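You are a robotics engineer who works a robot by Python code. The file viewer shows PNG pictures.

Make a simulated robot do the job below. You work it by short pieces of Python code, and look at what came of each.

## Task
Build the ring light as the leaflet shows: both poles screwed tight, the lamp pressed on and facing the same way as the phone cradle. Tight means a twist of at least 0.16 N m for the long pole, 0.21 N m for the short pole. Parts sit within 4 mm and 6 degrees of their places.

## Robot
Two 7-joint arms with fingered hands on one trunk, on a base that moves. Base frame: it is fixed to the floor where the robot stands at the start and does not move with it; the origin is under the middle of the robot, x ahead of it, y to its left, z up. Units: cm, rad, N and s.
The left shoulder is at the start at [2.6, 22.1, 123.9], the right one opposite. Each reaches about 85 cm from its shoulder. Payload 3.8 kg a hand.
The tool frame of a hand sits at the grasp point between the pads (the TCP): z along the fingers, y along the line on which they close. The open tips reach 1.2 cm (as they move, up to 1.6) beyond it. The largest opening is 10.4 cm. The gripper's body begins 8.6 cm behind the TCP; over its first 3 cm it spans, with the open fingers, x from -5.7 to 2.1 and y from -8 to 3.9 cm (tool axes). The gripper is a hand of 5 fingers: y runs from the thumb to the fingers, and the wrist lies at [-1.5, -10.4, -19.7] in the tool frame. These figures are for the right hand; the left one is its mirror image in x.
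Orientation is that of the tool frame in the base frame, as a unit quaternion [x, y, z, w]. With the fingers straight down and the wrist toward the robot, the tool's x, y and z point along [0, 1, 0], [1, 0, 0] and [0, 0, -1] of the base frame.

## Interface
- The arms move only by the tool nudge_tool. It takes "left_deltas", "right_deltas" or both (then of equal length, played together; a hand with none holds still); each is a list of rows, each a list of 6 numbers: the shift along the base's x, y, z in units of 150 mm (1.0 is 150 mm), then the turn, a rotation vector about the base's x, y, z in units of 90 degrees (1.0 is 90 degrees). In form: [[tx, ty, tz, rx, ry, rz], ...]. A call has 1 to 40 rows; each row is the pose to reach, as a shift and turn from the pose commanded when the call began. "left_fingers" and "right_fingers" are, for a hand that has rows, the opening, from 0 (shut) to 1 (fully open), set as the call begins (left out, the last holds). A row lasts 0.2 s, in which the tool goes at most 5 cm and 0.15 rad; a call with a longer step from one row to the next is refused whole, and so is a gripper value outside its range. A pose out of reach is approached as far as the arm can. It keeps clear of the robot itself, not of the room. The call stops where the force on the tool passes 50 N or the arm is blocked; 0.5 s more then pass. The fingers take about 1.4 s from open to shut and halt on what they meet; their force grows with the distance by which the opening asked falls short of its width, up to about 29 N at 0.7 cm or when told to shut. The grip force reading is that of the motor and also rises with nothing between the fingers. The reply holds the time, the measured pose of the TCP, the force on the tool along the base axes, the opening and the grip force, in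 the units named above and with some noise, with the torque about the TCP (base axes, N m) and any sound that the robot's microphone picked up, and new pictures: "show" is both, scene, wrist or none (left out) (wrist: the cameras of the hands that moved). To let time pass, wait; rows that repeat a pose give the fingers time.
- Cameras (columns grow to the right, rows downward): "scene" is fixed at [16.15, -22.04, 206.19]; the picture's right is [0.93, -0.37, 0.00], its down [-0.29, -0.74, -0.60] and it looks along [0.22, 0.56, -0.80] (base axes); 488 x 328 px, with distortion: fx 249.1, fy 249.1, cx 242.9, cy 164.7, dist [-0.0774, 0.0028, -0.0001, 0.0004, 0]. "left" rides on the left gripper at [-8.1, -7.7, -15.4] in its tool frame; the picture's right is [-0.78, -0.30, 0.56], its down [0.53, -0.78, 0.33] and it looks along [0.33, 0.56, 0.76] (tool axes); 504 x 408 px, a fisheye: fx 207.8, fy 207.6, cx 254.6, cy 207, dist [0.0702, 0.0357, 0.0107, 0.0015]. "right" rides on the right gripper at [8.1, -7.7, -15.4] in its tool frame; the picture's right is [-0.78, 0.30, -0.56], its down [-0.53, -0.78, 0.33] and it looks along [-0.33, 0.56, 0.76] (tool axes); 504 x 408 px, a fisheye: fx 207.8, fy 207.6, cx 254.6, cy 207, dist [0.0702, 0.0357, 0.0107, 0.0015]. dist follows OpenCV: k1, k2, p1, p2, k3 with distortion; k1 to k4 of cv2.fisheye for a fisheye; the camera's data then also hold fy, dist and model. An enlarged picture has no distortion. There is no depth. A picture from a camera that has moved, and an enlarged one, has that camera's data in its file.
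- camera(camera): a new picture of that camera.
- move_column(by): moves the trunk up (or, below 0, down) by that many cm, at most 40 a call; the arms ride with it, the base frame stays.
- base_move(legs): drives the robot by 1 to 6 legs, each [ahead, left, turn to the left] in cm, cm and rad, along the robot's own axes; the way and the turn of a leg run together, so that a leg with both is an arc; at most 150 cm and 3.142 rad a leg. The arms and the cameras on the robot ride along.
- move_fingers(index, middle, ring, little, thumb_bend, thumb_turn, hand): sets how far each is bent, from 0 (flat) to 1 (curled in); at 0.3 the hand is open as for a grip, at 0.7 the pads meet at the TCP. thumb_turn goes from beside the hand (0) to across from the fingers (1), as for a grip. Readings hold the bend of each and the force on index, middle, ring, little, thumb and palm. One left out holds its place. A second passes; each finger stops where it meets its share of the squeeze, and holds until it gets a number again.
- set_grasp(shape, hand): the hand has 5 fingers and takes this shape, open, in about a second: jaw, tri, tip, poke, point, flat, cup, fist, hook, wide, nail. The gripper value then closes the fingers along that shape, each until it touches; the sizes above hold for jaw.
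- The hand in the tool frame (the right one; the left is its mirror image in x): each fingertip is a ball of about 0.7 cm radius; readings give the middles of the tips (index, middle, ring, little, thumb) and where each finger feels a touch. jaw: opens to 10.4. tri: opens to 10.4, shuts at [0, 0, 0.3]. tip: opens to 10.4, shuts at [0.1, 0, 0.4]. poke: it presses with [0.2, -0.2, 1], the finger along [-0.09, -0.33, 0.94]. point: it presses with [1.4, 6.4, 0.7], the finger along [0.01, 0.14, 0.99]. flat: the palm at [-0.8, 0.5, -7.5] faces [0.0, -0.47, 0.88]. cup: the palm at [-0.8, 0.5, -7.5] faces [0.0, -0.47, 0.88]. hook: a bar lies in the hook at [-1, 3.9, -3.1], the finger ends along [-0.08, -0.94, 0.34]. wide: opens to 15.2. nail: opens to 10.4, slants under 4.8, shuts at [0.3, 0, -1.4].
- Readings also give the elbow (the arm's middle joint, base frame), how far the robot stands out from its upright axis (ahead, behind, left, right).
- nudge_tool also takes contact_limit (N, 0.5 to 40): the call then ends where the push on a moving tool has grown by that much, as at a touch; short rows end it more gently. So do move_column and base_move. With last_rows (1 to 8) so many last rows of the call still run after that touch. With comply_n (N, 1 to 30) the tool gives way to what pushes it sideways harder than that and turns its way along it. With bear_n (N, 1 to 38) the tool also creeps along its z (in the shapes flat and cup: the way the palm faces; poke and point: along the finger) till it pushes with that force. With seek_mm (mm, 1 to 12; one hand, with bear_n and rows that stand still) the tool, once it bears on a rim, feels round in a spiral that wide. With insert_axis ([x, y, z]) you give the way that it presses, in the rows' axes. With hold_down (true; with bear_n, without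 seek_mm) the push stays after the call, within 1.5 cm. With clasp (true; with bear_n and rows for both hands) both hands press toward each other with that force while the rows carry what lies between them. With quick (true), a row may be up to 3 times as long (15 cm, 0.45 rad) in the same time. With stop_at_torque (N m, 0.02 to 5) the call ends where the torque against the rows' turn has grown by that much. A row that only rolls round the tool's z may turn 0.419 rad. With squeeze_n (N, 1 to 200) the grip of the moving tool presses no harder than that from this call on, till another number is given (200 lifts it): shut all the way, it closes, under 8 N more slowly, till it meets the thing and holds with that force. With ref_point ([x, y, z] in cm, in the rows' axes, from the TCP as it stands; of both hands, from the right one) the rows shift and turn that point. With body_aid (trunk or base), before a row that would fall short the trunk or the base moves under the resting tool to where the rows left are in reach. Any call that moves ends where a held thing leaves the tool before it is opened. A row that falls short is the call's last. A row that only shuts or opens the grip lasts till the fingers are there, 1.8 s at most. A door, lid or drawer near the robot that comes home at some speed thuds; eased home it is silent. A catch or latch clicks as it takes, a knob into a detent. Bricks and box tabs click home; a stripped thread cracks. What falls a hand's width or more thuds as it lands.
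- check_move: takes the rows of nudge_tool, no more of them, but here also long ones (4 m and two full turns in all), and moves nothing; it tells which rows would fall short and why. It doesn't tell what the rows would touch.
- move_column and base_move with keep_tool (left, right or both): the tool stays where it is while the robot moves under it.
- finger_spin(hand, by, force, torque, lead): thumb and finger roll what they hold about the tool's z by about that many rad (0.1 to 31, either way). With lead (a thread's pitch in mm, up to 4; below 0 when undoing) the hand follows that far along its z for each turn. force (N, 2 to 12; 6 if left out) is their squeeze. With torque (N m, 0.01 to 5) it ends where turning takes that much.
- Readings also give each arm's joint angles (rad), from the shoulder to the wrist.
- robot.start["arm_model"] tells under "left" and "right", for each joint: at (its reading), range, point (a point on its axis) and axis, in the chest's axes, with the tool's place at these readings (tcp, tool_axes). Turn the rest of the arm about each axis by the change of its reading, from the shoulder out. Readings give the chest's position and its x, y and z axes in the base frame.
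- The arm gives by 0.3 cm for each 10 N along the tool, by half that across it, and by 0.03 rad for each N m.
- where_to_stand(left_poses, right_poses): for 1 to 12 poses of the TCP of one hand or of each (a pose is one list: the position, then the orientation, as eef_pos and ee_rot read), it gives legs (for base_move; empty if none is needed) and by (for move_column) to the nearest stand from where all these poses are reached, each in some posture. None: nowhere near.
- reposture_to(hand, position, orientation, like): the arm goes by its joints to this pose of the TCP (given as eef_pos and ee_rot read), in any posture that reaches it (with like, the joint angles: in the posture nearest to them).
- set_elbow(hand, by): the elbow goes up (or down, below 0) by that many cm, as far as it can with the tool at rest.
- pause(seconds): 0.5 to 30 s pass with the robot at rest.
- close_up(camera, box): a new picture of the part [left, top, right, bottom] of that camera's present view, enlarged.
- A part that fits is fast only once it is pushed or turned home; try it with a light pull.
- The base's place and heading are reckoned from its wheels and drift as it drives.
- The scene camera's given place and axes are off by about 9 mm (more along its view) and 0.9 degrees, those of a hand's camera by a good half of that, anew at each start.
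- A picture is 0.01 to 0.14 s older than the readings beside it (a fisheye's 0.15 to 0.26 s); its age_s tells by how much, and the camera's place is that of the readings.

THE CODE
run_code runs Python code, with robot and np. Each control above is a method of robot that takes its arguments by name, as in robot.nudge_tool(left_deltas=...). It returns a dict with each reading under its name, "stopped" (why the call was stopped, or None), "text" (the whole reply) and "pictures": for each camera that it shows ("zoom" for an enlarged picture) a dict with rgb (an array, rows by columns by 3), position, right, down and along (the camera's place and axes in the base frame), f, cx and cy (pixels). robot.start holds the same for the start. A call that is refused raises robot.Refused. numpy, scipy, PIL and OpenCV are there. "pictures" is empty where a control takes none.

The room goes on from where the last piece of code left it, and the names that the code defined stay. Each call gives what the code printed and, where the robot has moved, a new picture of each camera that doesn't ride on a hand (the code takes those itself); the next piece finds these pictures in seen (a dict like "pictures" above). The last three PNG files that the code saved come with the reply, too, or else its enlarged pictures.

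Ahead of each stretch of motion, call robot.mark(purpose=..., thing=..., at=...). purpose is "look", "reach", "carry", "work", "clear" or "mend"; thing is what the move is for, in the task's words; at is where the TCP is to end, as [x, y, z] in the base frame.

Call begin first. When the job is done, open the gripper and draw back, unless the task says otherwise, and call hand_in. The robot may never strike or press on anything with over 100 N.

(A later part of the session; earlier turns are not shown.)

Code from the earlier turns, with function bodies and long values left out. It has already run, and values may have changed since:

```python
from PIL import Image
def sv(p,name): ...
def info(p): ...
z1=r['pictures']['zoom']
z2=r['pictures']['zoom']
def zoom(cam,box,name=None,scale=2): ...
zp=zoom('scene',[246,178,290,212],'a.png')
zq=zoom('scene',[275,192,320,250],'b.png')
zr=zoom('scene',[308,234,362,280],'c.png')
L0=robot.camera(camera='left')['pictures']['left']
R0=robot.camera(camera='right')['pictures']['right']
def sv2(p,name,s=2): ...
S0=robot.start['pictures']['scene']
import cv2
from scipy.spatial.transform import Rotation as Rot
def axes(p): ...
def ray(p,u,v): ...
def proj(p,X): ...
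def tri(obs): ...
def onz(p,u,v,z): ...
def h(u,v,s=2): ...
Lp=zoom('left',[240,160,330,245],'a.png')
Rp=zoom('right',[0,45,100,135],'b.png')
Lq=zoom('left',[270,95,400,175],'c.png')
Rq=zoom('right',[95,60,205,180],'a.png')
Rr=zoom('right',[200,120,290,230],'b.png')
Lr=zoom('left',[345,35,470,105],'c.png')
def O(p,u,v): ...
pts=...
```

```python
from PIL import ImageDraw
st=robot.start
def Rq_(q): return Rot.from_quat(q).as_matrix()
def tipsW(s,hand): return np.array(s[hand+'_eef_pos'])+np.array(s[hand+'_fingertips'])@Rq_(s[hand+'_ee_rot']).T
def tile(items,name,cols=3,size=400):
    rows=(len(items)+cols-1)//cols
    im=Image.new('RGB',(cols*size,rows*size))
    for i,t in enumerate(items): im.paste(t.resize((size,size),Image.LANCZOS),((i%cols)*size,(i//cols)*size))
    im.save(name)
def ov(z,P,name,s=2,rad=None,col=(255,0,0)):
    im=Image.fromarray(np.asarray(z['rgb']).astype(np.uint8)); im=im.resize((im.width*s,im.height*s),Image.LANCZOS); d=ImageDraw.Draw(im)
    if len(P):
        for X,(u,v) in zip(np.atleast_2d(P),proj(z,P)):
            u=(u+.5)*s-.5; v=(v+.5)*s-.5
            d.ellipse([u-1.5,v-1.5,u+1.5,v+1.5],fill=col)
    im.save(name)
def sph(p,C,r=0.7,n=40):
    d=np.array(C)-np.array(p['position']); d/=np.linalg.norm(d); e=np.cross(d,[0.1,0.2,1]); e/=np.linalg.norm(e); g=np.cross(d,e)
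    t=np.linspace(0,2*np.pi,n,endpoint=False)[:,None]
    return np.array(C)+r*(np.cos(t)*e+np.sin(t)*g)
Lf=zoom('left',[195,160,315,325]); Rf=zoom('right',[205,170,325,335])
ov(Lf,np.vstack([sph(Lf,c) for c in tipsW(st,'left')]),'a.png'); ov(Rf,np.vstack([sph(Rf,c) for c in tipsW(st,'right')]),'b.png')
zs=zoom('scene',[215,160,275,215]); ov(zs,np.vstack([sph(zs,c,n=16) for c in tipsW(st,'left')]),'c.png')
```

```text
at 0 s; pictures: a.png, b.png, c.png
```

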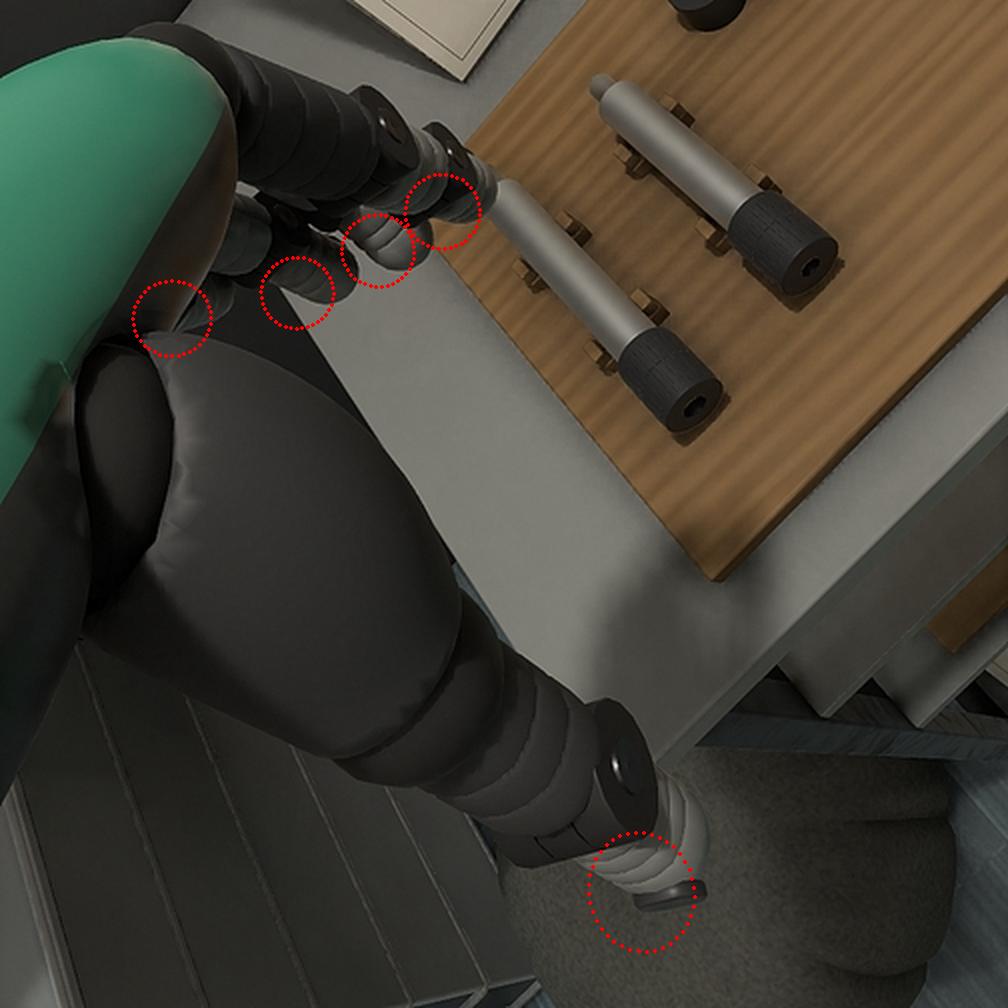

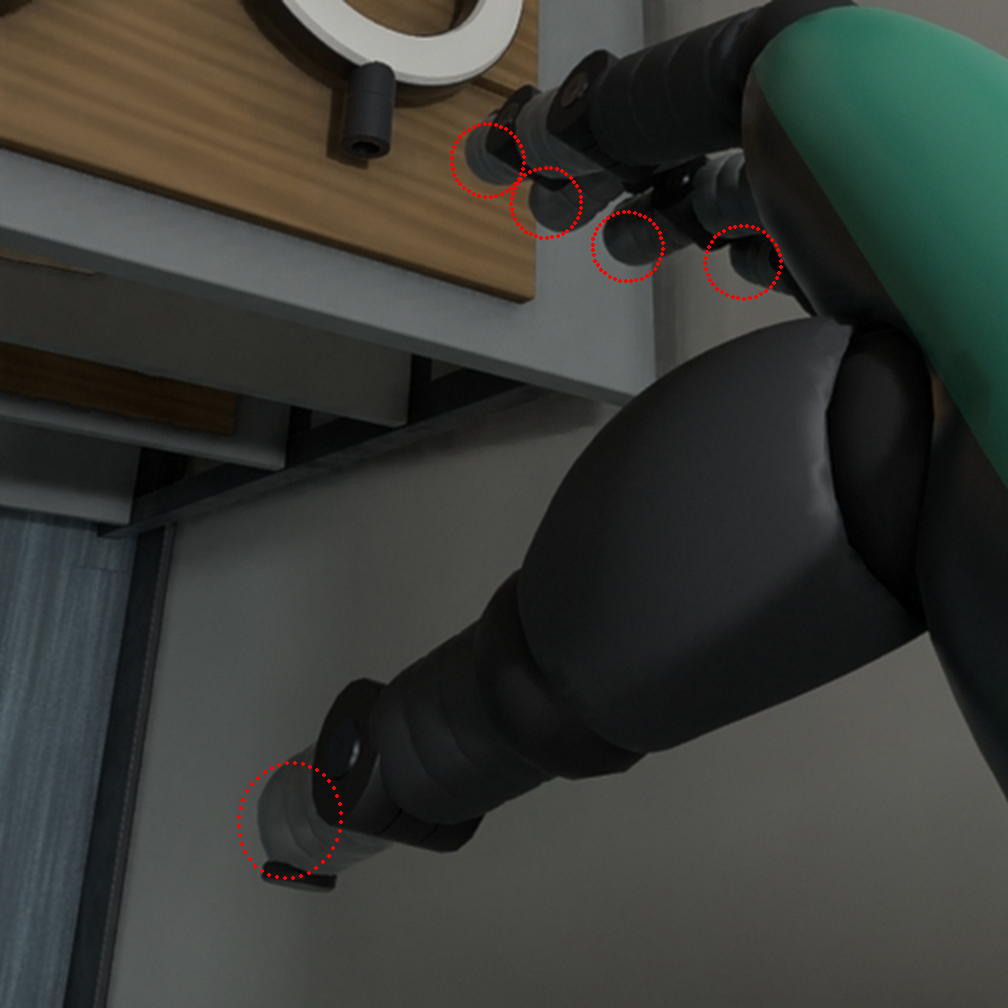

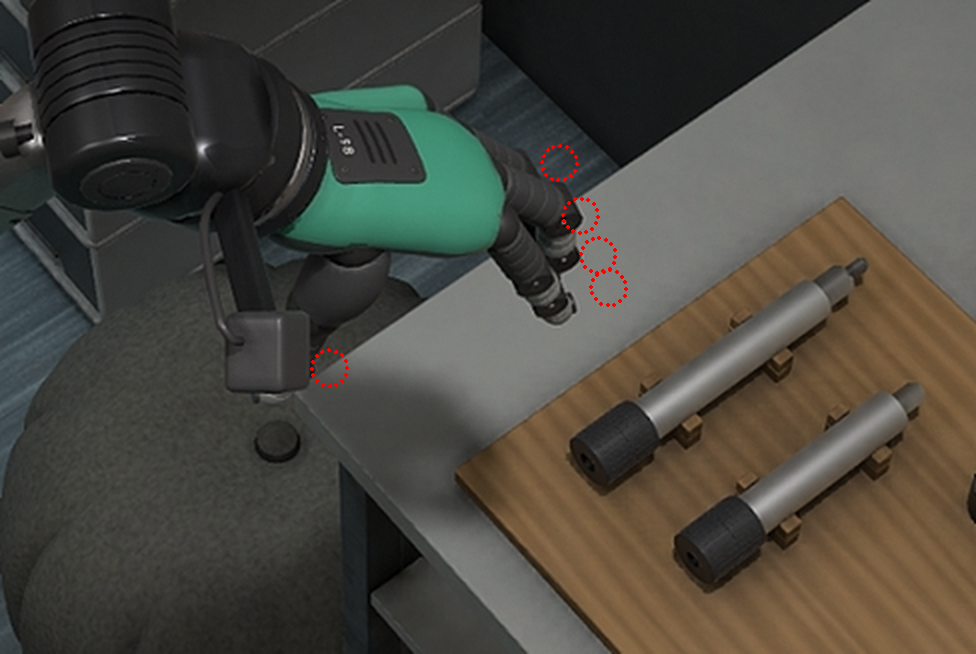

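```python
from scipy.optimize import least_squares
def camname(p):
    return p['cam']
for p in (S0,zp,zq,zr,zs,z1,z2): p['cam']='scene'
for p in (L0,Lp,Lq,Lr,Lf): p['cam']='left'
for p in (R0,Rp,Rq,Rr,Rf): p['cam']='right'
_zoom=zoom
def zoom(cam,box,name=None,scale=2):
    z=_zoom(cam,box,name,scale); z['cam']=cam; return z
CAL={c:np.zeros(6) for c in ('scene','left','right')}
def cor(p,cal=None):
    c=(cal or CAL)[p['cam']]; A=axes(p); U,_,Vt=np.linalg.svd(A); A=U@Vt
    q=dict(p); A2=Rot.from_rotvec(c[:3]).as_matrix().T@A
    q['position']=np.array(p['position'])+A.T@c[3:]; q['right'],q['down'],q['along']=A2; return q
pts['bNL']=[O(zs,455,472),O(Lf,712,567)]
pts['bFL']=[O(zs,841,197),O(Rp,424,614)]
pts['bNR'].append(O(Rf,534,291))
tl=tipsW(st,'left'); tr=tipsW(st,'right')
known=[(O(Lf,465,190),tl[0]),(O(Lf,398,240),tl[1]),(O(Lf,326,275),tl[2]),(O(Lf,665,855),tl[4]),
(O(Rf,497,153),tr[0]),(O(Rf,558,203),tr[1]),(O(Rf,631,238),tr[2]),(O(Rf,758,258),tr[3]),(O(Rf,302,815),tr[4]),(O(zs,558,310),tl[0])]
samez=[['bNR','bFR','bNL','bFL'],['crtopN','crtopF'],['rail1','rail2'],['Lhole','Ltip'],['Shole','Stip']]
def camray(o):
    p,u,v=o; _,d=ray(p,u,v); A=axes(p); U,_,Vt=np.linalg.svd(A); A=U@Vt
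    return p['cam'],np.array(p['position'],float),A,A@d
def BA(pts,known,samez,sig=0.05):
    names=list(pts); obs=[(i,)+camray(o) for i,k in enumerate(names) for o in pts[k]]; kn=[(X,)+camray(o) for o,X in known]
    cams=['scene','left','right']
    x0=np.concatenate([np.concatenate([CAL[c] for c in cams])]+[tri([(cor(o[0]),)+o[1:] for o in pts[k]])[0] for k in names])
    def res(x):
        cal={c:x[6*i:6*i+6] for i,c in enumerate(cams)}; Rm={c:Rot.from_rotvec(cal[c][:3]).as_matrix() for c in cams}; P=x[18:].reshape(-1,3); r=[]
        def one(X,c,o,A,d,s):
            v=Rm[c].T@(A@(X-o)-cal[c][3:]); return (v-d*(v@d))/s
        for i,c,o,A,d in obs: r+=list(one(P[i],c,o,A,d,sig*(1.5 if c=='scene' else 1)))
        for X,c,o,A,d in kn: r+=list(one(X,c,o,A,d,0.2))
        for c in cams:
            k=1 if c=='scene' else .55
            r+=list(cal[c][:3]/np.radians(.6*k))+list(cal[c][3:]/(.6*k))
        for g in samez:
            z=np.array([P[names.index(k)][2] for k in g]); r+=list((z-z.mean())/0.07)
        return np.array(r)
    s=least_squares(res,x0,loss='soft_l1',f_scale=2)
    cov=np.linalg.inv(s.jac.T@s.jac); sd=np.sqrt(np.diag(cov))
    cal={c:s.x[6*i:6*i+6] for i,c in enumerate(cams)}
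    return cal,{k:s.x[18+3*i:21+3*i] for i,k in enumerate(names)},sd,s
cal,P,sd,s=BA(pts,known,samez)
CAL.update(cal)
for c in cal: print(c,np.degrees(cal[c][:3]).round(2),cal[c][3:].round(2))
for i,k in enumerate(P): print(k,P[k].round(2),sd[18+3*i:21+3*i].round(2),tri([(cor(o[0]),)+o[1:] for o in pts[k]])[1])
print(s.cost)
```

```text
scene [ 0.24  1.07 -0.36] [ 0.17 -0.1   0.94]
left [-0.26 -0.11 -0.05] [-0.4   0.29 -0.44]
right [0.08 0.07 0.29] [-0.15  0.13  0.24]
Lhole [50.24 40.04 81.1 ] [0.23 0.2  0.43] [0.05, 0.04, 0.02]
Shole [52.85 33.53 81.02] [0.24 0.16 0.42] [0.02, 0.03, 0.03]
stud [64.16 13.54 83.84] [0.3  0.1  0.38] [0.05, 0.01, 0.04]
crring [68.49 31.59 80.95] [0.35 0.16 0.42] [0.02, 0.03, 0.03]
lamphole [64.03 -8.27 81.33] [0.31 0.21 0.41] [0.04, 0.05, 0.05]
bNR [ 64.02 -19.83  79.27] [0.34 0.32 0.45] [0.14, 0.07, 0.18]
bFR [ 88.58 -12.24  79.25] [0.51 0.27 0.45] [0.07, 0.04, 0.06]
Ltip [67.69 45.39 81.12] [0.36 0.27 0.43] [0.01, 0.01]
Stip [66.82 37.85 80.98] [0.34 0.2  0.42] [0.08, 0.05, 0.03]
crtopN [68.61 25.9  86.91] [0.33 0.13 0.37] [0.07, 0.1, 0.06]
crtopF [73.06 28.67 86.91] [0.36 0.14 0.37] [0.05, 0.05, 0.03]
crbotN [68.83 26.02 78.87] [0.35 0.13 0.44] [0.01, 0.03, 0.03]
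rail1 [67.99  2.25 80.07] [0.33 0.15 0.42] [0.07, 0.09, 0.08]
rail2 [75.62  4.59 80.11] [0.39 0.15 0.42] [0.07, 0.06, 0.1]
leafBL [75.23 45.29 78.15] [0.43 0.27 0.48] [0.01, 0.06, 0.05]
bNL [44.8  42.69 79.28] [0.2  0.23 0.46] [0.06, 0.06]
bFL [69.28 50.49 79.24] [0.37 0.33 0.45] [0.03, 0.03]
38.212378574215016
at 0 s; pictures: none, as the robot has not moved
```

```python
def circ(C,ax,r,n=36):
    ax=np.array(ax,float)/np.linalg.norm(ax); e=np.cross(ax,[0.13,0.21,0.9] if abs(ax[2])<0.9 else [1,0,0]); e/=np.linalg.norm(e); g=np.cross(ax,e)
    t=np.linspace(0,2*np.pi,n,endpoint=False)[:,None]
    return np.array(C)+r*(np.cos(t)*e+np.sin(t)*g)
def rev(B,ax,prof,n=36):
    ax=np.array(ax,float)/np.linalg.norm(ax)
    return np.vstack([circ(np.array(B)+ax*s,ax,r,n) for s,r in prof])
th=np.radians(17.1); U=np.array([np.cos(th),np.sin(th),0]); V=np.array([-np.sin(th),np.cos(th),0]); Z=np.array([0,0,1.])
profL=[(0,.5),(0,1.8),(3.6,1.8),(15.0,1.3),(17,.9),(18.25,.4)]
profS=[(0,.4),(0,1.8),(3.6,1.8),(12.6,1.3),(14.6,.7)]
M=np.vstack([rev(P['Lhole'],U,profL),rev(P['Shole'],U,profS),rev(P['crring'],Z,[(0,1.8),(0,.9),(-1.9,1.8)]),rev(P['stud'],Z,[(0,.5),(-1.4,.5),(-1.4,1.8),(-3.4,8.5),(-4.7,8.5)])])
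ov(cor(Lp),M,'a.png'); ov(cor(zp),M,'b.png'); ov(cor(Rq),M,'c.png')
```

```text
at 0 s; pictures: a.png, b.png, c.png
```

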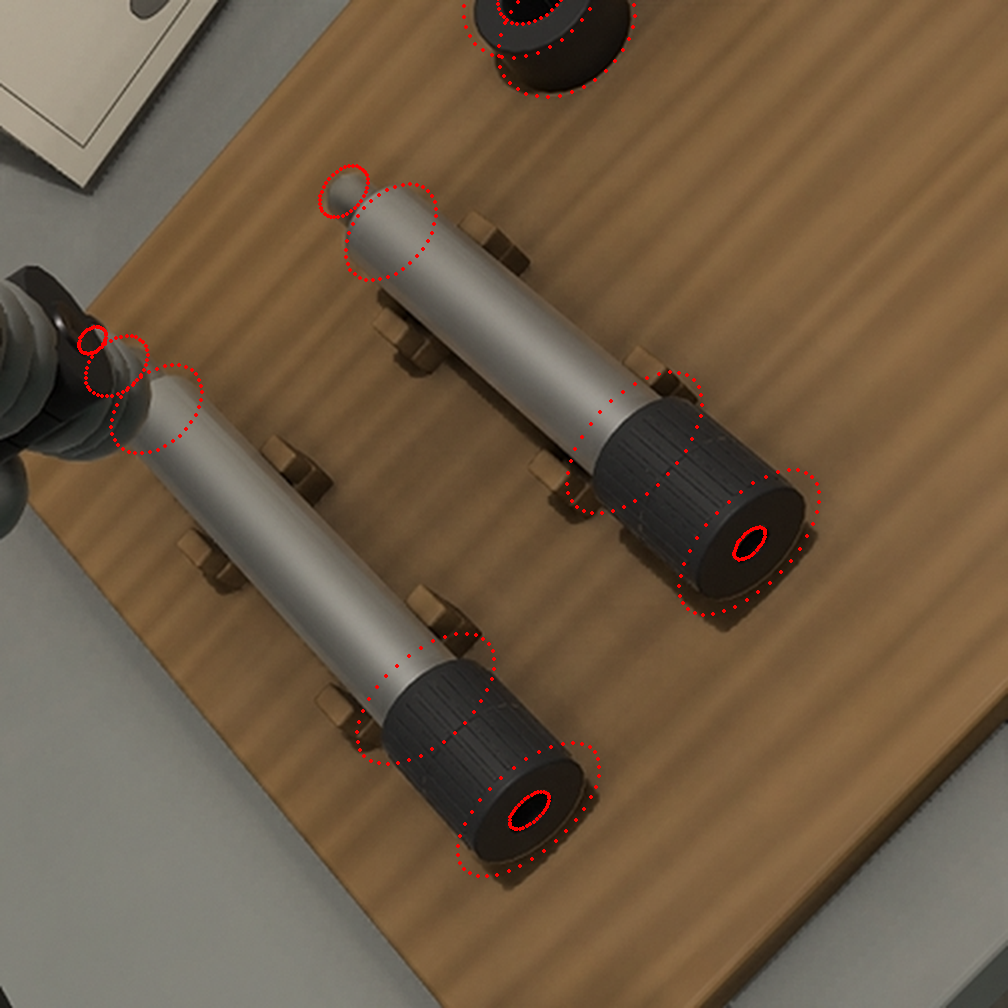

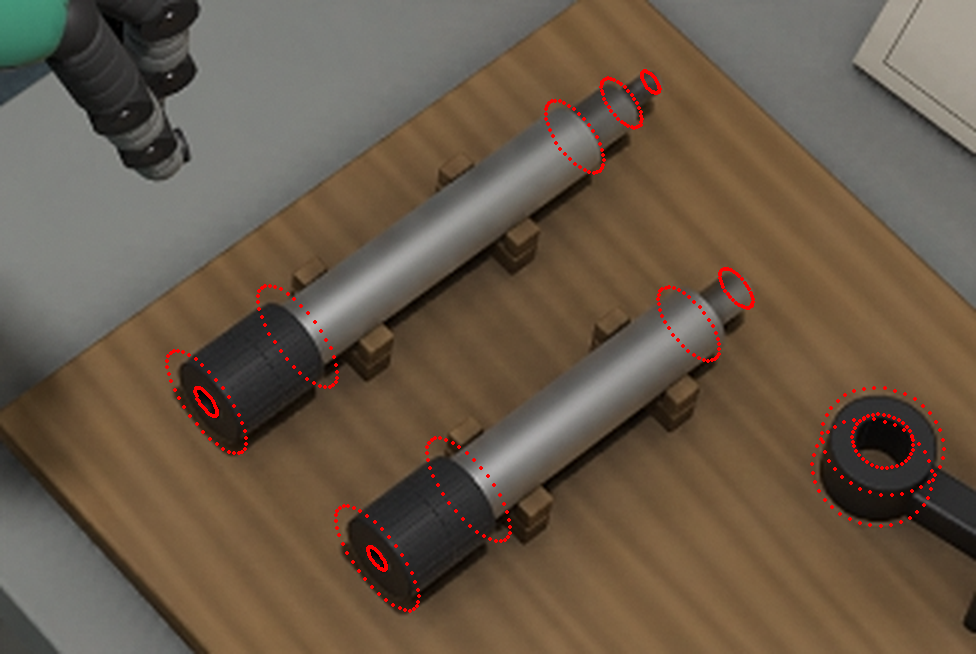

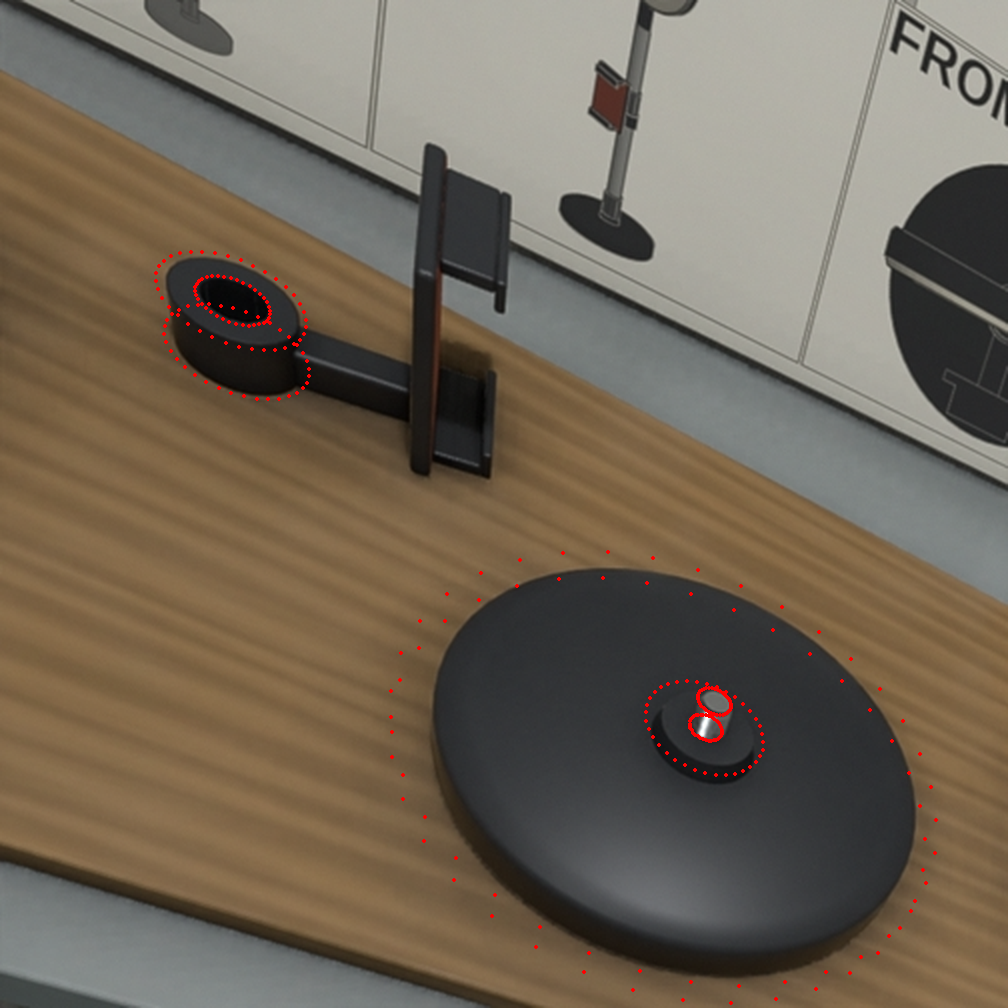

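```python
profL=[(0,.5),(0,1.5),(3.2,1.5),(15.3,1.1),(17.1,.8),(18.3,.4)]
profS=[(0,.4),(0,1.5),(3.2,1.5),(12.8,1.1),(14.6,.55)]
profB=[(0,.4),(-.1,.5),(-1.4,.5),(-1.4,1.5),(-3.5,7.5),(-4.7,7.5)]
def uv(X): return np.array([X@U,X@V,X[2]]).round(2)
# lamp
zt=82.4
for nm,p,L in (('scene',zr,[(255,260),(418,88),(692,355),(530,526),(600,150),(330,425)]),('R',Rr,[(275,280),(420,132),(732,450),(575,602),(590,190),(370,497)])):
    for zt in (82.3,):
        Q=np.array([onz(cor(p),*h(*a),zt) for a in L]); A=np.c_[2*Q[:,:2],np.ones(len(Q))]; s_=np.linalg.lstsq(A,(Q[:,:2]**2).sum(1),rcond=None)[0]
        print(nm,s_[:2].round(2),np.sqrt(s_[2]+s_[0]**2+s_[1]**2).round(2))
LC=np.array([s_[0],s_[1],82.3]); la=LC-P['lamphole']; la[2]=0; print(np.degrees(np.arctan2(la[1],la[0])),np.linalg.norm(la)); la/=np.linalg.norm(la)
M=np.vstack([rev(P['Lhole'],U,profL),rev(P['Shole'],U,profS),rev(P['stud'],Z,profB),rev(LC,Z,[(0,8.5),(0,5.8),(-2.2,8.5),(-2.2,5.8)],60),rev(P['lamphole'],la,[(0,1.25),(0,.65),(2.6,1.25),(4,1.25)])])
ov(cor(Rr),M,'a.png'); ov(cor(zp),M,'b.png'); ov(cor(Lq),M,'c.png')
print('table corner',uv(onz(cor(zs),*h(296,398),78.2)), uv(onz(cor(Lr),*h(826,521),78.2)))
print('rests',[uv(onz(cor(Lp),*h(*a),81.1)) for a in [(278,451),(196,546),(423,603),(333,700),(476,229),(390,323),(641,364),(546,468)]])
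for k in P: print(k,uv(P[k]))
for z in (20,25,30): print('base front',onz(cor(R0),*h(130,600),z).round(1),onz(cor(L0),*h(830,620),z).round(1))
for z in (145,155,165): print('head',onz(cor(S0),*h(416,560),z).round(1),onz(cor(S0),*h(365,455),z).round(1),onz(cor(S0),*h(170,650),z).round(1),onz(cor(S0),*h(128,545),z).round(1))
```

```text
scene [74.97 -4.85] 7.91
R [74.72 -4.85] 7.93
17.71875444641117 11.220145469581265
table corner [52.04 36.42 78.2 ] [ 52.34 -46.74  78.2 ]
rests [array([71.05, 22.06, 81.1 ]), array([70.99, 25.04, 81.1 ]), array([65.15, 22.1 , 81.1 ]), array([65.17, 25.03, 81.1 ]), array([71.05, 15.19, 81.1 ]), array([71.1, 18.1, 81.1]), array([65.18, 15.16, 81.1 ]), array([65.17, 18.14, 81.1 ])]
Lhole [59.8 23.5 81.1]
Shole [60.37 16.51 81.02]
stud [65.31 -5.93 83.84]
crring [74.75 10.06 80.95]
lamphole [ 58.77 -26.73  81.33]
bNR [ 55.36 -37.77  79.27]
bFR [ 81.06 -37.75  79.25]
Ltip [78.04 23.48 81.12]
Stip [75.   16.53 80.98]
crtopN [73.19  4.58 86.91]
crtopF [78.26  5.92 86.91]
crbotN [73.44  4.63 78.87]
rail1 [ 65.64 -17.85  80.07]
rail2 [ 73.62 -17.84  80.11]
leafBL [85.22 21.17 78.15]
bNL [55.37 27.63 79.28]
bFL [81.06 27.89 79.24]
base front [20. 22. 20.] [16.9 22.2 20. ]
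base front [20.8 21.1 25. ] [17.6 22.5 25. ]
base front [21.6 20.2 30. ] [18.3 22.8 30. ]
head [ 14.9  -7.2 145. ] [ 12.6   7.4 145. ] [-12.7  -7.  145. ] [-17.    6.1 145. ]
head [ 15.2  -9.5 155. ] [ 13.3   2.6 155. ] [ -7.9  -9.4 155. ] [-11.4   1.6 155. ]
head [ 15.4 -11.9 165. ] [ 13.9  -2.1 165. ] [ -3.1 -11.8 165. ] [ -5.9  -3.  165. ]
at 0 s; pictures: a.png, b.png, c.png
```

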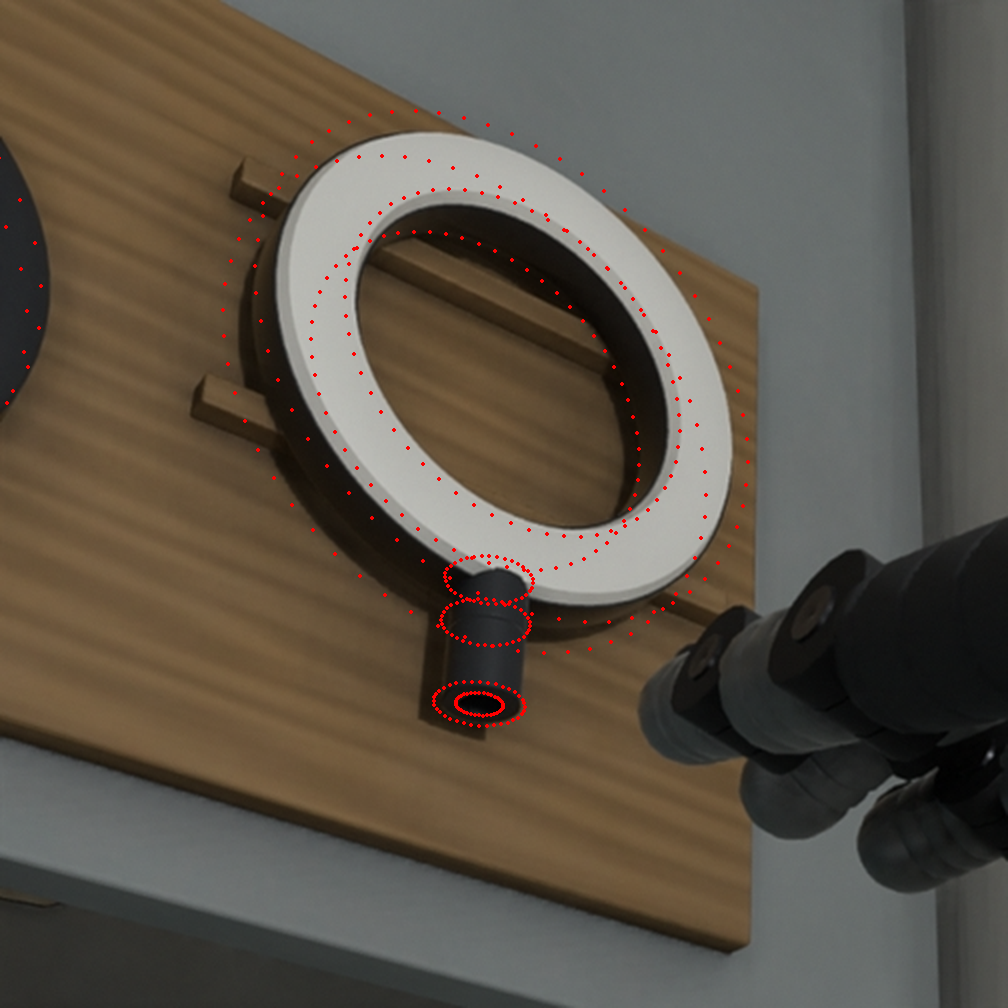

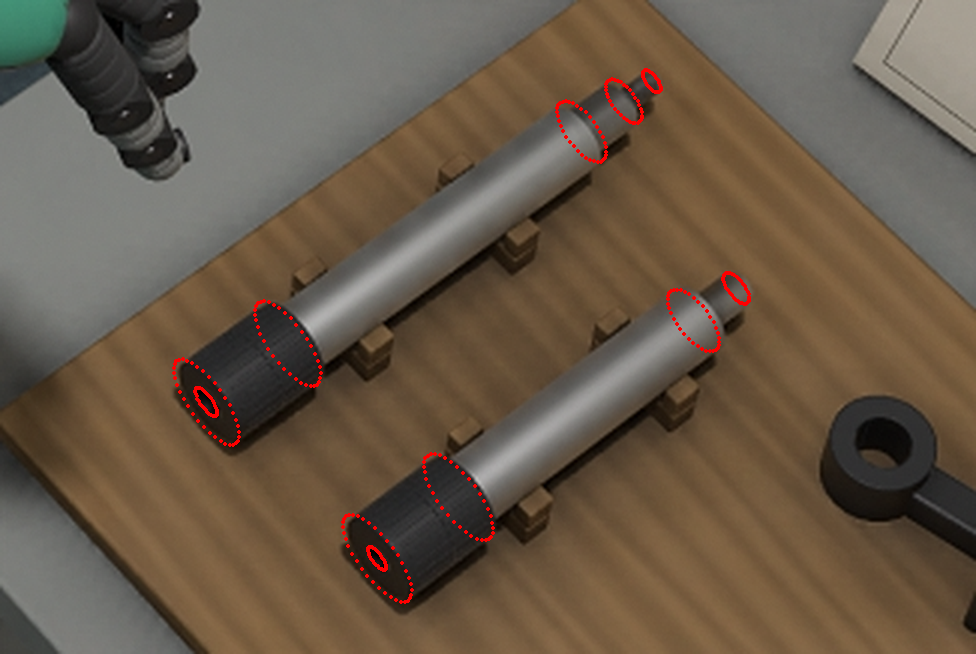

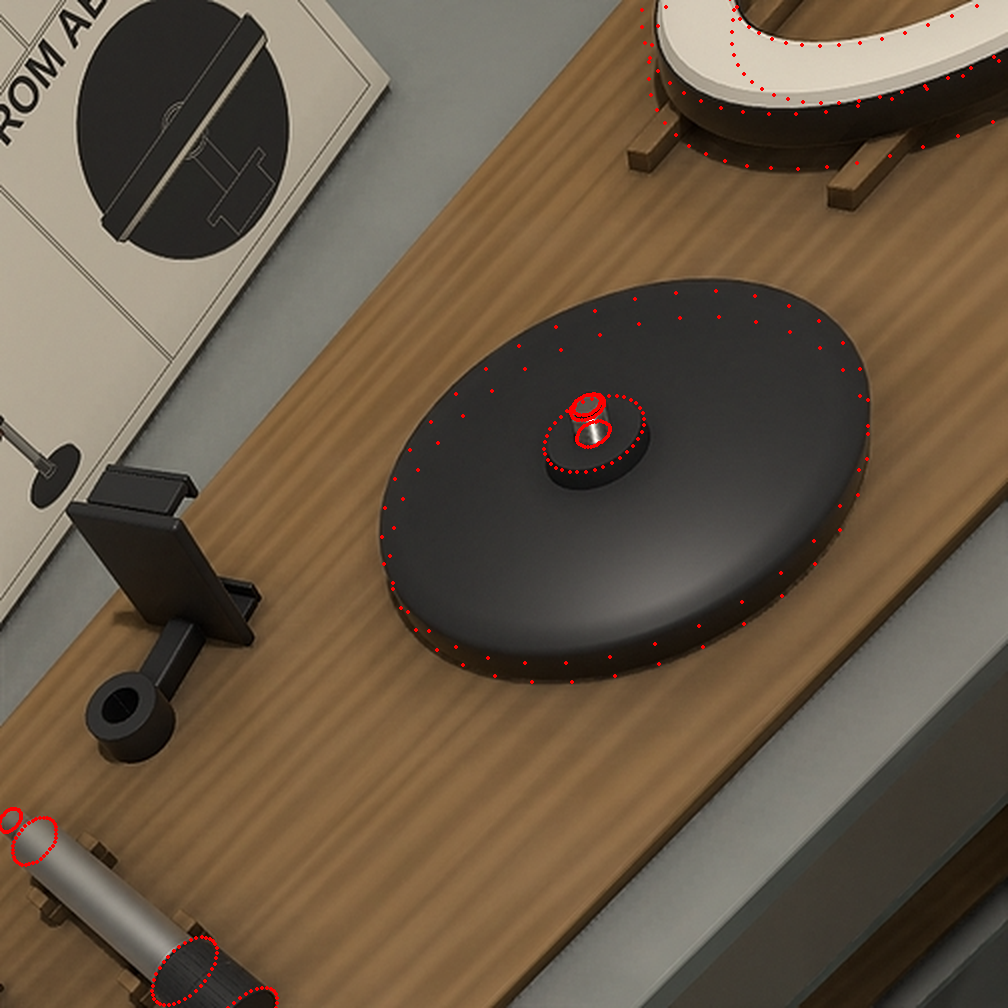

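```python
print('wall',uv(onz(cor(R0),*h(412,530),0)),uv(onz(cor(R0),*h(392,810),0)), 'robot',uv(np.array([.21,.41,0])))
AM=st['arm_model']
def fk(hand,q):
    m=AM[hand]; Rr_=np.eye(3); t=np.zeros(3); js=[]
    for i in range(7):
        a=np.array(m['axis'][i]); a=a/np.linalg.norm(a); p=np.array(m['point'][i])
        js.append(Rr_@p+t)
        Ri=Rot.from_rotvec(a*(q[i]-m['at'][i])).as_matrix()
        t=Rr_@(p-Ri@p)+t; Rr_=Rr_@Ri
    return Rr_@np.array(m['tcp'])+t, Rr_@np.array(m['tool_axes']).T, js
def ik(hand,p,Rt,chest,q0,wreg=0.02):
    cp,cR=chest; pl=cR.T@(np.array(p)-cp); Rl=cR.T@Rt
    rg=np.array(AM[hand]['range']); mid=rg.mean(1); half=(rg[:,1]-rg[:,0])/2
    def res(q):
        a,b,_=fk(hand,q)
        return np.r_[(a-pl),Rot.from_matrix(b@Rl.T).as_rotvec()*20,wreg*(q-q0),0.3*((q-mid)/half)**7]
    s=least_squares(res,np.clip(q0,rg[:,0]+1e-3,rg[:,1]-1e-3),bounds=(rg[:,0],rg[:,1]),max_nfev=60)
    a,b,js=fk(hand,s.x)
    return s.x,np.linalg.norm(s.fun[:6]),cp+cR@js[3],cp+cR@js[5],np.min(np.minimum(s.x-rg[:,0],rg[:,1]-s.x))
def hd(a): a=np.radians(a)+th; return np.array([np.cos(a),np.sin(a),0])
def W(u,v,z): return u*U+v*V+z*Z
def frame(y,z): y=np.array(y,float); z=np.array(z,float); return np.c_[np.cross(y,z),y,z]
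def down(a): return frame(hd(a),-Z)
def sideL(a): return frame(hd(a+90),hd(a))
def sideR(a): return frame(hd(a-90),hd(a))
cR0=np.array(st['chest axes']).T; cp0=np.array(st['chest position'])-np.array([.21,.41,0])
def chest_at(u,v,a,dz):
    Rz=Rot.from_euler('z',np.radians(a)+th).as_matrix(); return W(u,v,dz)+Rz@cp0, Rz@cR0
seqL=[('pole',W(68,23.5,81.3),down(90)),('erect',W(65.3,-5.9,93),sideL(-40)),('erect2',W(65.3,-5.9,93),sideL(-80)),('cr',W(74.7,10,80.5),down(15)),('cr2',W(65.3,-5.9,103),down(-45)),('spole',W(68,16.5,81.3),down(90)),('erectS',W(65.3,-5.9,110),sideL(-60))]
seqR=[('spin',W(65.3,-5.9,96),down(40)),('spinS',W(65.3,-5.9,111),down(40)),('spinSup',W(65.3,-5.9,120),down(40)),('lamp',W(60.5,-26.7,81.3),down(-90)),('lampup',W(65.3,-5.9,117),sideR(45))]
for stand in [(14,2,0,0),(18,2,0,0),(18,2,0,8),(14,2,0,8)]:
    ch=chest_at(*stand); print(stand)
    for hand,seq in (('left',seqL),('right',seqR)):
        q=np.array(AM[hand]['at'])
        for nm,p,Rt in seq:
            q,e,el,wr,mg=ik(hand,p,Rt,ch,q); print('  ',hand,nm,q.round(2),round(e,2),'mg',round(mg,2),'el',uv(el).round(0),'wr',uv(wr).round(0))
```

```text
wall [ 54.74 -49.89   0.  ] [-25.31 -51.66   0.  ] robot [0.32 0.33 0.  ]
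(14, 2, 0, 0)
   left pole [ 0.62 -0.13 -0.15  1.09 -0.68 -1.76  1.67] 0.0 mg 0.25 el [ 34.  19. 101.] wr [ 66.  13. 101.]
   left erect [ 0.   -0.11 -0.64  1.58 -1.57 -0.58  3.  ] 1.07 mg 0.0 el [17. 19. 95.] wr [43. -1. 93.]
   left erect2 [ 0.33  0.35 -0.79  1.51  0.    0.11  2.01] 0.0 mg 0.75 el [26. 32. 97.] wr [52. 12. 92.]
   left cr [ 0.86  0.25 -1.03  1.14  0.21 -1.16  1.12] 0.0 mg 0.65 el [ 38.  28. 105.] wr [ 64.   9. 100.]
   left cr2 [ 1.24  0.32 -1.14  1.6   0.97 -1.26  0.36] 0.0 mg 0.72 el [ 43.  30. 114.] wr [ 59.   3. 123.]
   left spole [ 1.31  0.18 -1.8   0.95  1.05 -1.66  2.47] 0.01 mg 0.34 el [ 44.  26. 114.] wr [ 66.   6. 101.]
   left erectS [ 0.21  0.11 -0.63  2.02 -0.39 -0.58  2.08] 0.0 mg 0.49 el [23. 25. 95.] wr [ 46.   6. 108.]
   right spin [ 0.78  0.58 -0.75  1.8   0.86 -1.28  0.11] 0.0 mg 0.71 el [ 35. -35. 106.] wr [ 58. -14. 116.]
   right spinS [ 1.3   0.7  -0.97  1.81  1.22 -1.37  0.28] 0.0 mg 0.64 el [ 39. -38. 118.] wr [ 58. -14. 131.]
   right spinSup [ 1.77  0.74 -1.29  1.71  1.54 -1.31  0.3 ] 0.0 mg 0.7 el [ 39. -38. 128.] wr [ 58. -14. 140.]
   right lamp [ 1.31  0.72 -1.81  1.55  0.94 -1.66  2.55] 0.0 mg 0.35 el [ 39. -38. 116.] wr [ 59. -16. 101.]
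   right lampup [ 0.25  0.46 -0.48  2.34 -0.34 -0.91  2.3 ] 0.0 mg 0.18 el [ 24. -32.  98.] wr [ 44. -12. 116.]
(18, 2, 0, 0)
   left pole [ 0.45 -0.17 -0.12  1.32 -0.77 -1.8   1.59] 0.0 mg 0.21 el [34. 18. 98.] wr [ 66.  13. 101.]
   left erect [-0.08 -0.04 -0.72  1.68 -1.57 -0.65  3.  ] 1.09 mg 0.0 el [19. 21. 95.] wr [43. -1. 93.]
   left erect2 [ 0.2   0.37 -0.74  1.65 -0.06  0.08  2.  ] 0.0 mg 0.77 el [26. 32. 96.] wr [52. 12. 92.]
   left cr [ 0.72  0.3  -0.95  1.36  0.12 -1.26  1.12] 0.0 mg 0.71 el [ 39.  30. 102.] wr [ 64.   9. 100.]
   left cr2 [ 1.22  0.37 -1.16  1.76  0.94 -1.3   0.47] 0.0 mg 0.71 el [ 47.  32. 114.] wr [ 59.   3. 123.]
   left spole [ 1.38  0.28 -1.91  1.21  1.14 -1.67  2.63] 0.0 mg 0.34 el [ 48.  29. 116.] wr [ 66.   6. 101.]
   left erectS [ 0.15  0.2  -0.71  2.14 -0.51 -0.64  2.21] 0.0 mg 0.37 el [25. 28. 95.] wr [ 46.   6. 108.]
   right spin [ 0.73  0.68 -0.78  1.97  0.85 -1.28  0.21] 0.0 mg 0.54 el [ 37. -37. 106.] wr [ 58. -14. 116.]
   right spinS [ 1.33  0.8  -1.03  1.98  1.26 -1.35  0.39] 0.0 mg 0.53 el [ 42. -40. 119.] wr [ 58. -14. 131.]
   right spinSup [ 1.84  0.83 -1.35  1.87  1.58 -1.28  0.4 ] 0.0 mg 0.64 el [ 42. -40. 129.] wr [ 58. -14. 140.]
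   right lamp [ 1.28  0.81 -1.8   1.72  0.9  -1.7   2.63] 0.0 mg 0.31 el [ 41. -40. 116.] wr [ 59. -16. 101.]
   right lampup [ 0.07  0.36 -0.42  2.47 -0.37 -0.9   2.15] 0.01 mg 0.05 el [ 24. -30.  96.] wr [ 44. -12. 115.]
(18, 2, 0, 8)
   left pole [ 0.49 -0.05 -0.27  1.06 -0.56 -1.66  1.83] 0.0 mg 0.34 el [ 35.  21. 107.] wr [ 66.  13. 101.]
   left erect [-0.09 -0.07 -0.66  1.54 -1.57 -0.59  3.  ] 3.86 mg 0.0 el [ 19.  20. 103.] wr [44. -0. 97.]
   left erect2 [ 0.18  0.23 -0.7   1.33 -0.19  0.32  2.01] 0.0 mg 0.64 el [ 26.  29. 104.] wr [52. 12. 92.]
   left cr [ 0.68  0.21 -0.97  1.09  0.03 -1.04  1.17] 0.0 mg 0.61 el [ 39.  27. 109.] wr [ 64.   9. 100.]
   left cr2 [ 1.    0.35 -1.13  1.72  0.76 -1.22  0.4 ] 0.0 mg 0.75 el [ 44.  31. 116.] wr [ 59.   3. 123.]
   left spole [ 0.6  -0.08 -0.53  0.92 -0.36 -1.73  2.03] 0.0 mg 0.28 el [ 38.  20. 108.] wr [ 66.   6. 101.]
   left erectS [-0.08  0.03 -0.57  1.97 -0.57 -0.31  2.07] 0.0 mg 0.43 el [ 19.  23. 103.] wr [ 46.   6. 108.]
   right spin [ 0.39  0.43 -0.53  1.87  0.61 -1.27 -0.06] 0.0 mg 0.65 el [ 32. -31. 107.] wr [ 58. -14. 116.]
   right spinS [ 0.89  0.68 -0.76  2.    0.97 -1.41  0.26] 0.0 mg 0.51 el [ 40. -37. 117.] wr [ 58. -14. 131.]
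   right spinSup [ 1.36  0.8  -1.04  1.97  1.28 -1.36  0.39] 0.0 mg 0.54 el [ 42. -40. 128.] wr [ 58. -14. 140.]
   right lamp [ 0.87  0.71 -1.45  1.49  0.6  -1.68  2.5 ] 0.0 mg 0.33 el [ 38. -37. 116.] wr [ 59. -16. 101.]
   right lampup [-0.21  0.14 -0.33  2.34 -0.44 -0.53  2.  ] 0.0 mg 0.17 el [ 16. -24. 103.] wr [ 44. -12. 116.]
(14, 2, 0, 8)
   left pole [ 0.72  0.01 -0.51  0.76 -0.28 -1.6   1.97] 0.0 mg 0.4 el [ 36.  23. 111.] wr [ 66.  13. 101.]
   left erect [-0.   -0.14 -0.58  1.44 -1.57 -0.52  3.  ] 3.84 mg 0.0 el [ 17.  18. 103.] wr [44. -0. 97.]
   left erect2 [ 0.31  0.21 -0.74  1.17 -0.13  0.36  2.02] 0.0 mg 0.61 el [ 26.  28. 104.] wr [52. 12. 92.]
   left cr [ 0.87  0.14 -1.15  0.81  0.2  -0.91  1.21] 0.0 mg 0.54 el [ 38.  25. 113.] wr [ 64.   9. 100.]
   left cr2 [ 1.13  0.33 -1.22  1.55  0.88 -1.11  0.35] 0.0 mg 0.73 el [ 42.  31. 119.] wr [ 59.   3. 123.]
   left spole [ 1.   -0.03 -1.3   0.52  0.47 -1.56  2.26] 0.0 mg 0.37 el [ 40.  20. 115.] wr [ 66.   6. 101.]
   left erectS [ 0.05  0.03 -0.55  1.86 -0.5  -0.31  2.07] 0.0 mg 0.43 el [ 19.  23. 103.] wr [ 46.   6. 108.]
   right spin [ 0.58  0.48 -0.67  1.7   0.72 -1.17 -0.03] 0.0 mg 0.81 el [ 32. -32. 110.] wr [ 58. -14. 116.]
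   right spinS [ 0.97  0.63 -0.8   1.84  0.99 -1.36  0.19] 0.0 mg 0.65 el [ 37. -36. 118.] wr [ 58. -14. 131.]
   right spinSup [ 1.45  0.76 -1.14  1.81  1.32 -1.29  0.31] 0.0 mg 0.71 el [ 39. -39. 129.] wr [ 58. -14. 140.]
   right lamp [ 0.94  0.62 -1.48  1.31  0.64 -1.62  2.44] 0.0 mg 0.38 el [ 36. -35. 116.] wr [ 59. -16. 101.]
   right lampup [-0.06  0.14 -0.32  2.22 -0.39 -0.54  2.  ] 0.0 mg 0.3 el [ 16. -24. 103.] wr [ 44. -12. 116.]
at 0 s; pictures: none, as the robot has not moved
```

```python
def grid(p,z,us,vs,name,s=2):
    im=Image.fromarray(np.asarray(p['rgb']).astype(np.uint8)); im=im.resize((im.width*s,im.height*s),Image.LANCZOS); d=ImageDraw.Draw(im)
    for a in us:
        for b in vs:
            x,y=proj(p,W(a,b,z))[0]*s; d.ellipse([x-2,y-2,x+2,y+2],fill=(255,0,0)); d.text((x+3,y),f'{a},{b}',fill=(255,255,0))
    im.save(name)
zz=zoom('scene',[170,170,290,300]); grid(cor(zz),20,range(10,61,10),range(0,81,10),'a.png')
zz=zoom('left',[240,220,504,400]); grid(cor(zz),20,range(10,61,10),range(0,81,10),'b.png')
```

```text
at 0 s; pictures: a.png, b.png
```

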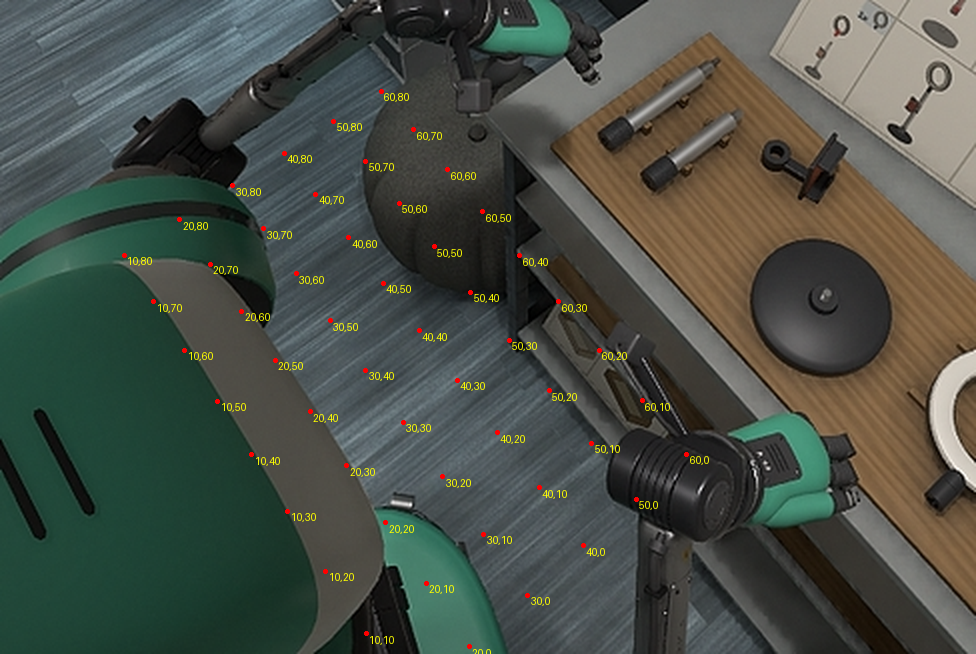

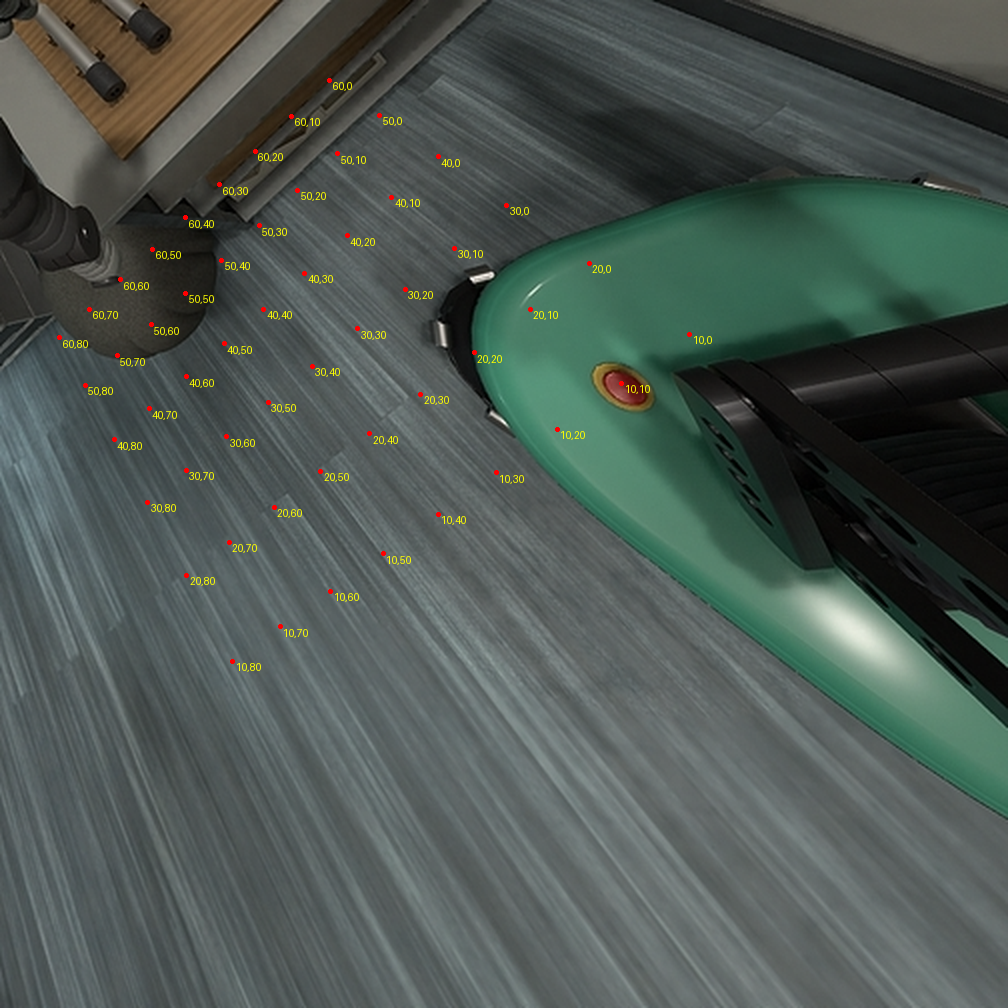

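```python
robot.mark(purpose='reach',thing='long pole',at=W(67.5,23.5,81.3).round(1).tolist())
r=robot.base_move(legs=[[15.2,5.0,0.297]]); print(r['text'])
S=r
def snap(cam):
    r=robot.camera(camera=cam); p=r['pictures'][cam]; p['cam']=cam; return p
L1=snap('left'); R1=snap('right'); sv2(L1,'a.png'); sv2(R1,'b.png')
```

```text
time_s: 1.9
left_eef_pos: [41.25, 52.76, 106.14]
left_ee_rot: [0.595, 0.804, 0.0, 0.0]
left_wrist_force: [-0.9, 0.5, 0.0]
left_torque: [-0.01, -0.02, -0.01]
left_finger_gap: 10.38
left_grip_force: 0.1
left_shape: jaw
left_bend: [0.3, 0.3, 0.3, 0.3, 0.3, 0.97]
left_finger forces: [0.0, 0.0, 0.0, 0.0, 0.1, 0.0]
left_fingertips: [[-0.6, 5.79, 0.33], [1.04, 6.03, 0.43], [2.81, 5.99, -0.02], [4.33, 5.63, -1.93], [-0.03, -5.93, 0.24]]
left_joint angles: [0.084, 0.712, 0.433, 2.328, 0.836, -1.775, 0.225]
left_elbow: [7.69, 49.53, 102.54]
right_eef_pos: [56.29, 16.15, 104.42]
right_ee_rot: [0.595, 0.804, 0.0, 0.0]
right_wrist_force: [0.1, -0.6, 0.6]
right_torque: [0.0, -0.02, -0.01]
right_finger_gap: 10.38
right_grip_force: 0.1
right_shape: jaw
right_bend: [0.3, 0.3, 0.3, 0.3, 0.3, 0.97]
right_finger forces: [0.0, 0.0, 0.0, 0.0, 0.0, 0.1]
right_fingertips: [[0.58, 5.78, 0.27], [-1.05, 5.93, 0.45], [-2.89, 5.86, -0.01], [-4.22, 5.62, -1.92], [0.02, -5.9, 0.23]]
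right_joint angles: [0.658, 0.201, -0.675, 2.175, 0.141, -2.011, 0.75]
right_elbow: [41.91, -11.43, 101.26]
trunk travel left (down, up): [-31.2, 14.4]
robot x, y, heading: [14.46, 7.04, 0.299]
stands out: [50.3, 35.2, 49.4, 34.8]
chest position: [12.78, 6.87, 124.14]
chest axes: [[0.9548, 0.2921, -0.0546], [-0.2925, 0.9563, 0.0006], [0.0524, 0.0154, 0.9985]]
at 2 s; pictures: scene, a.png, b.png
```

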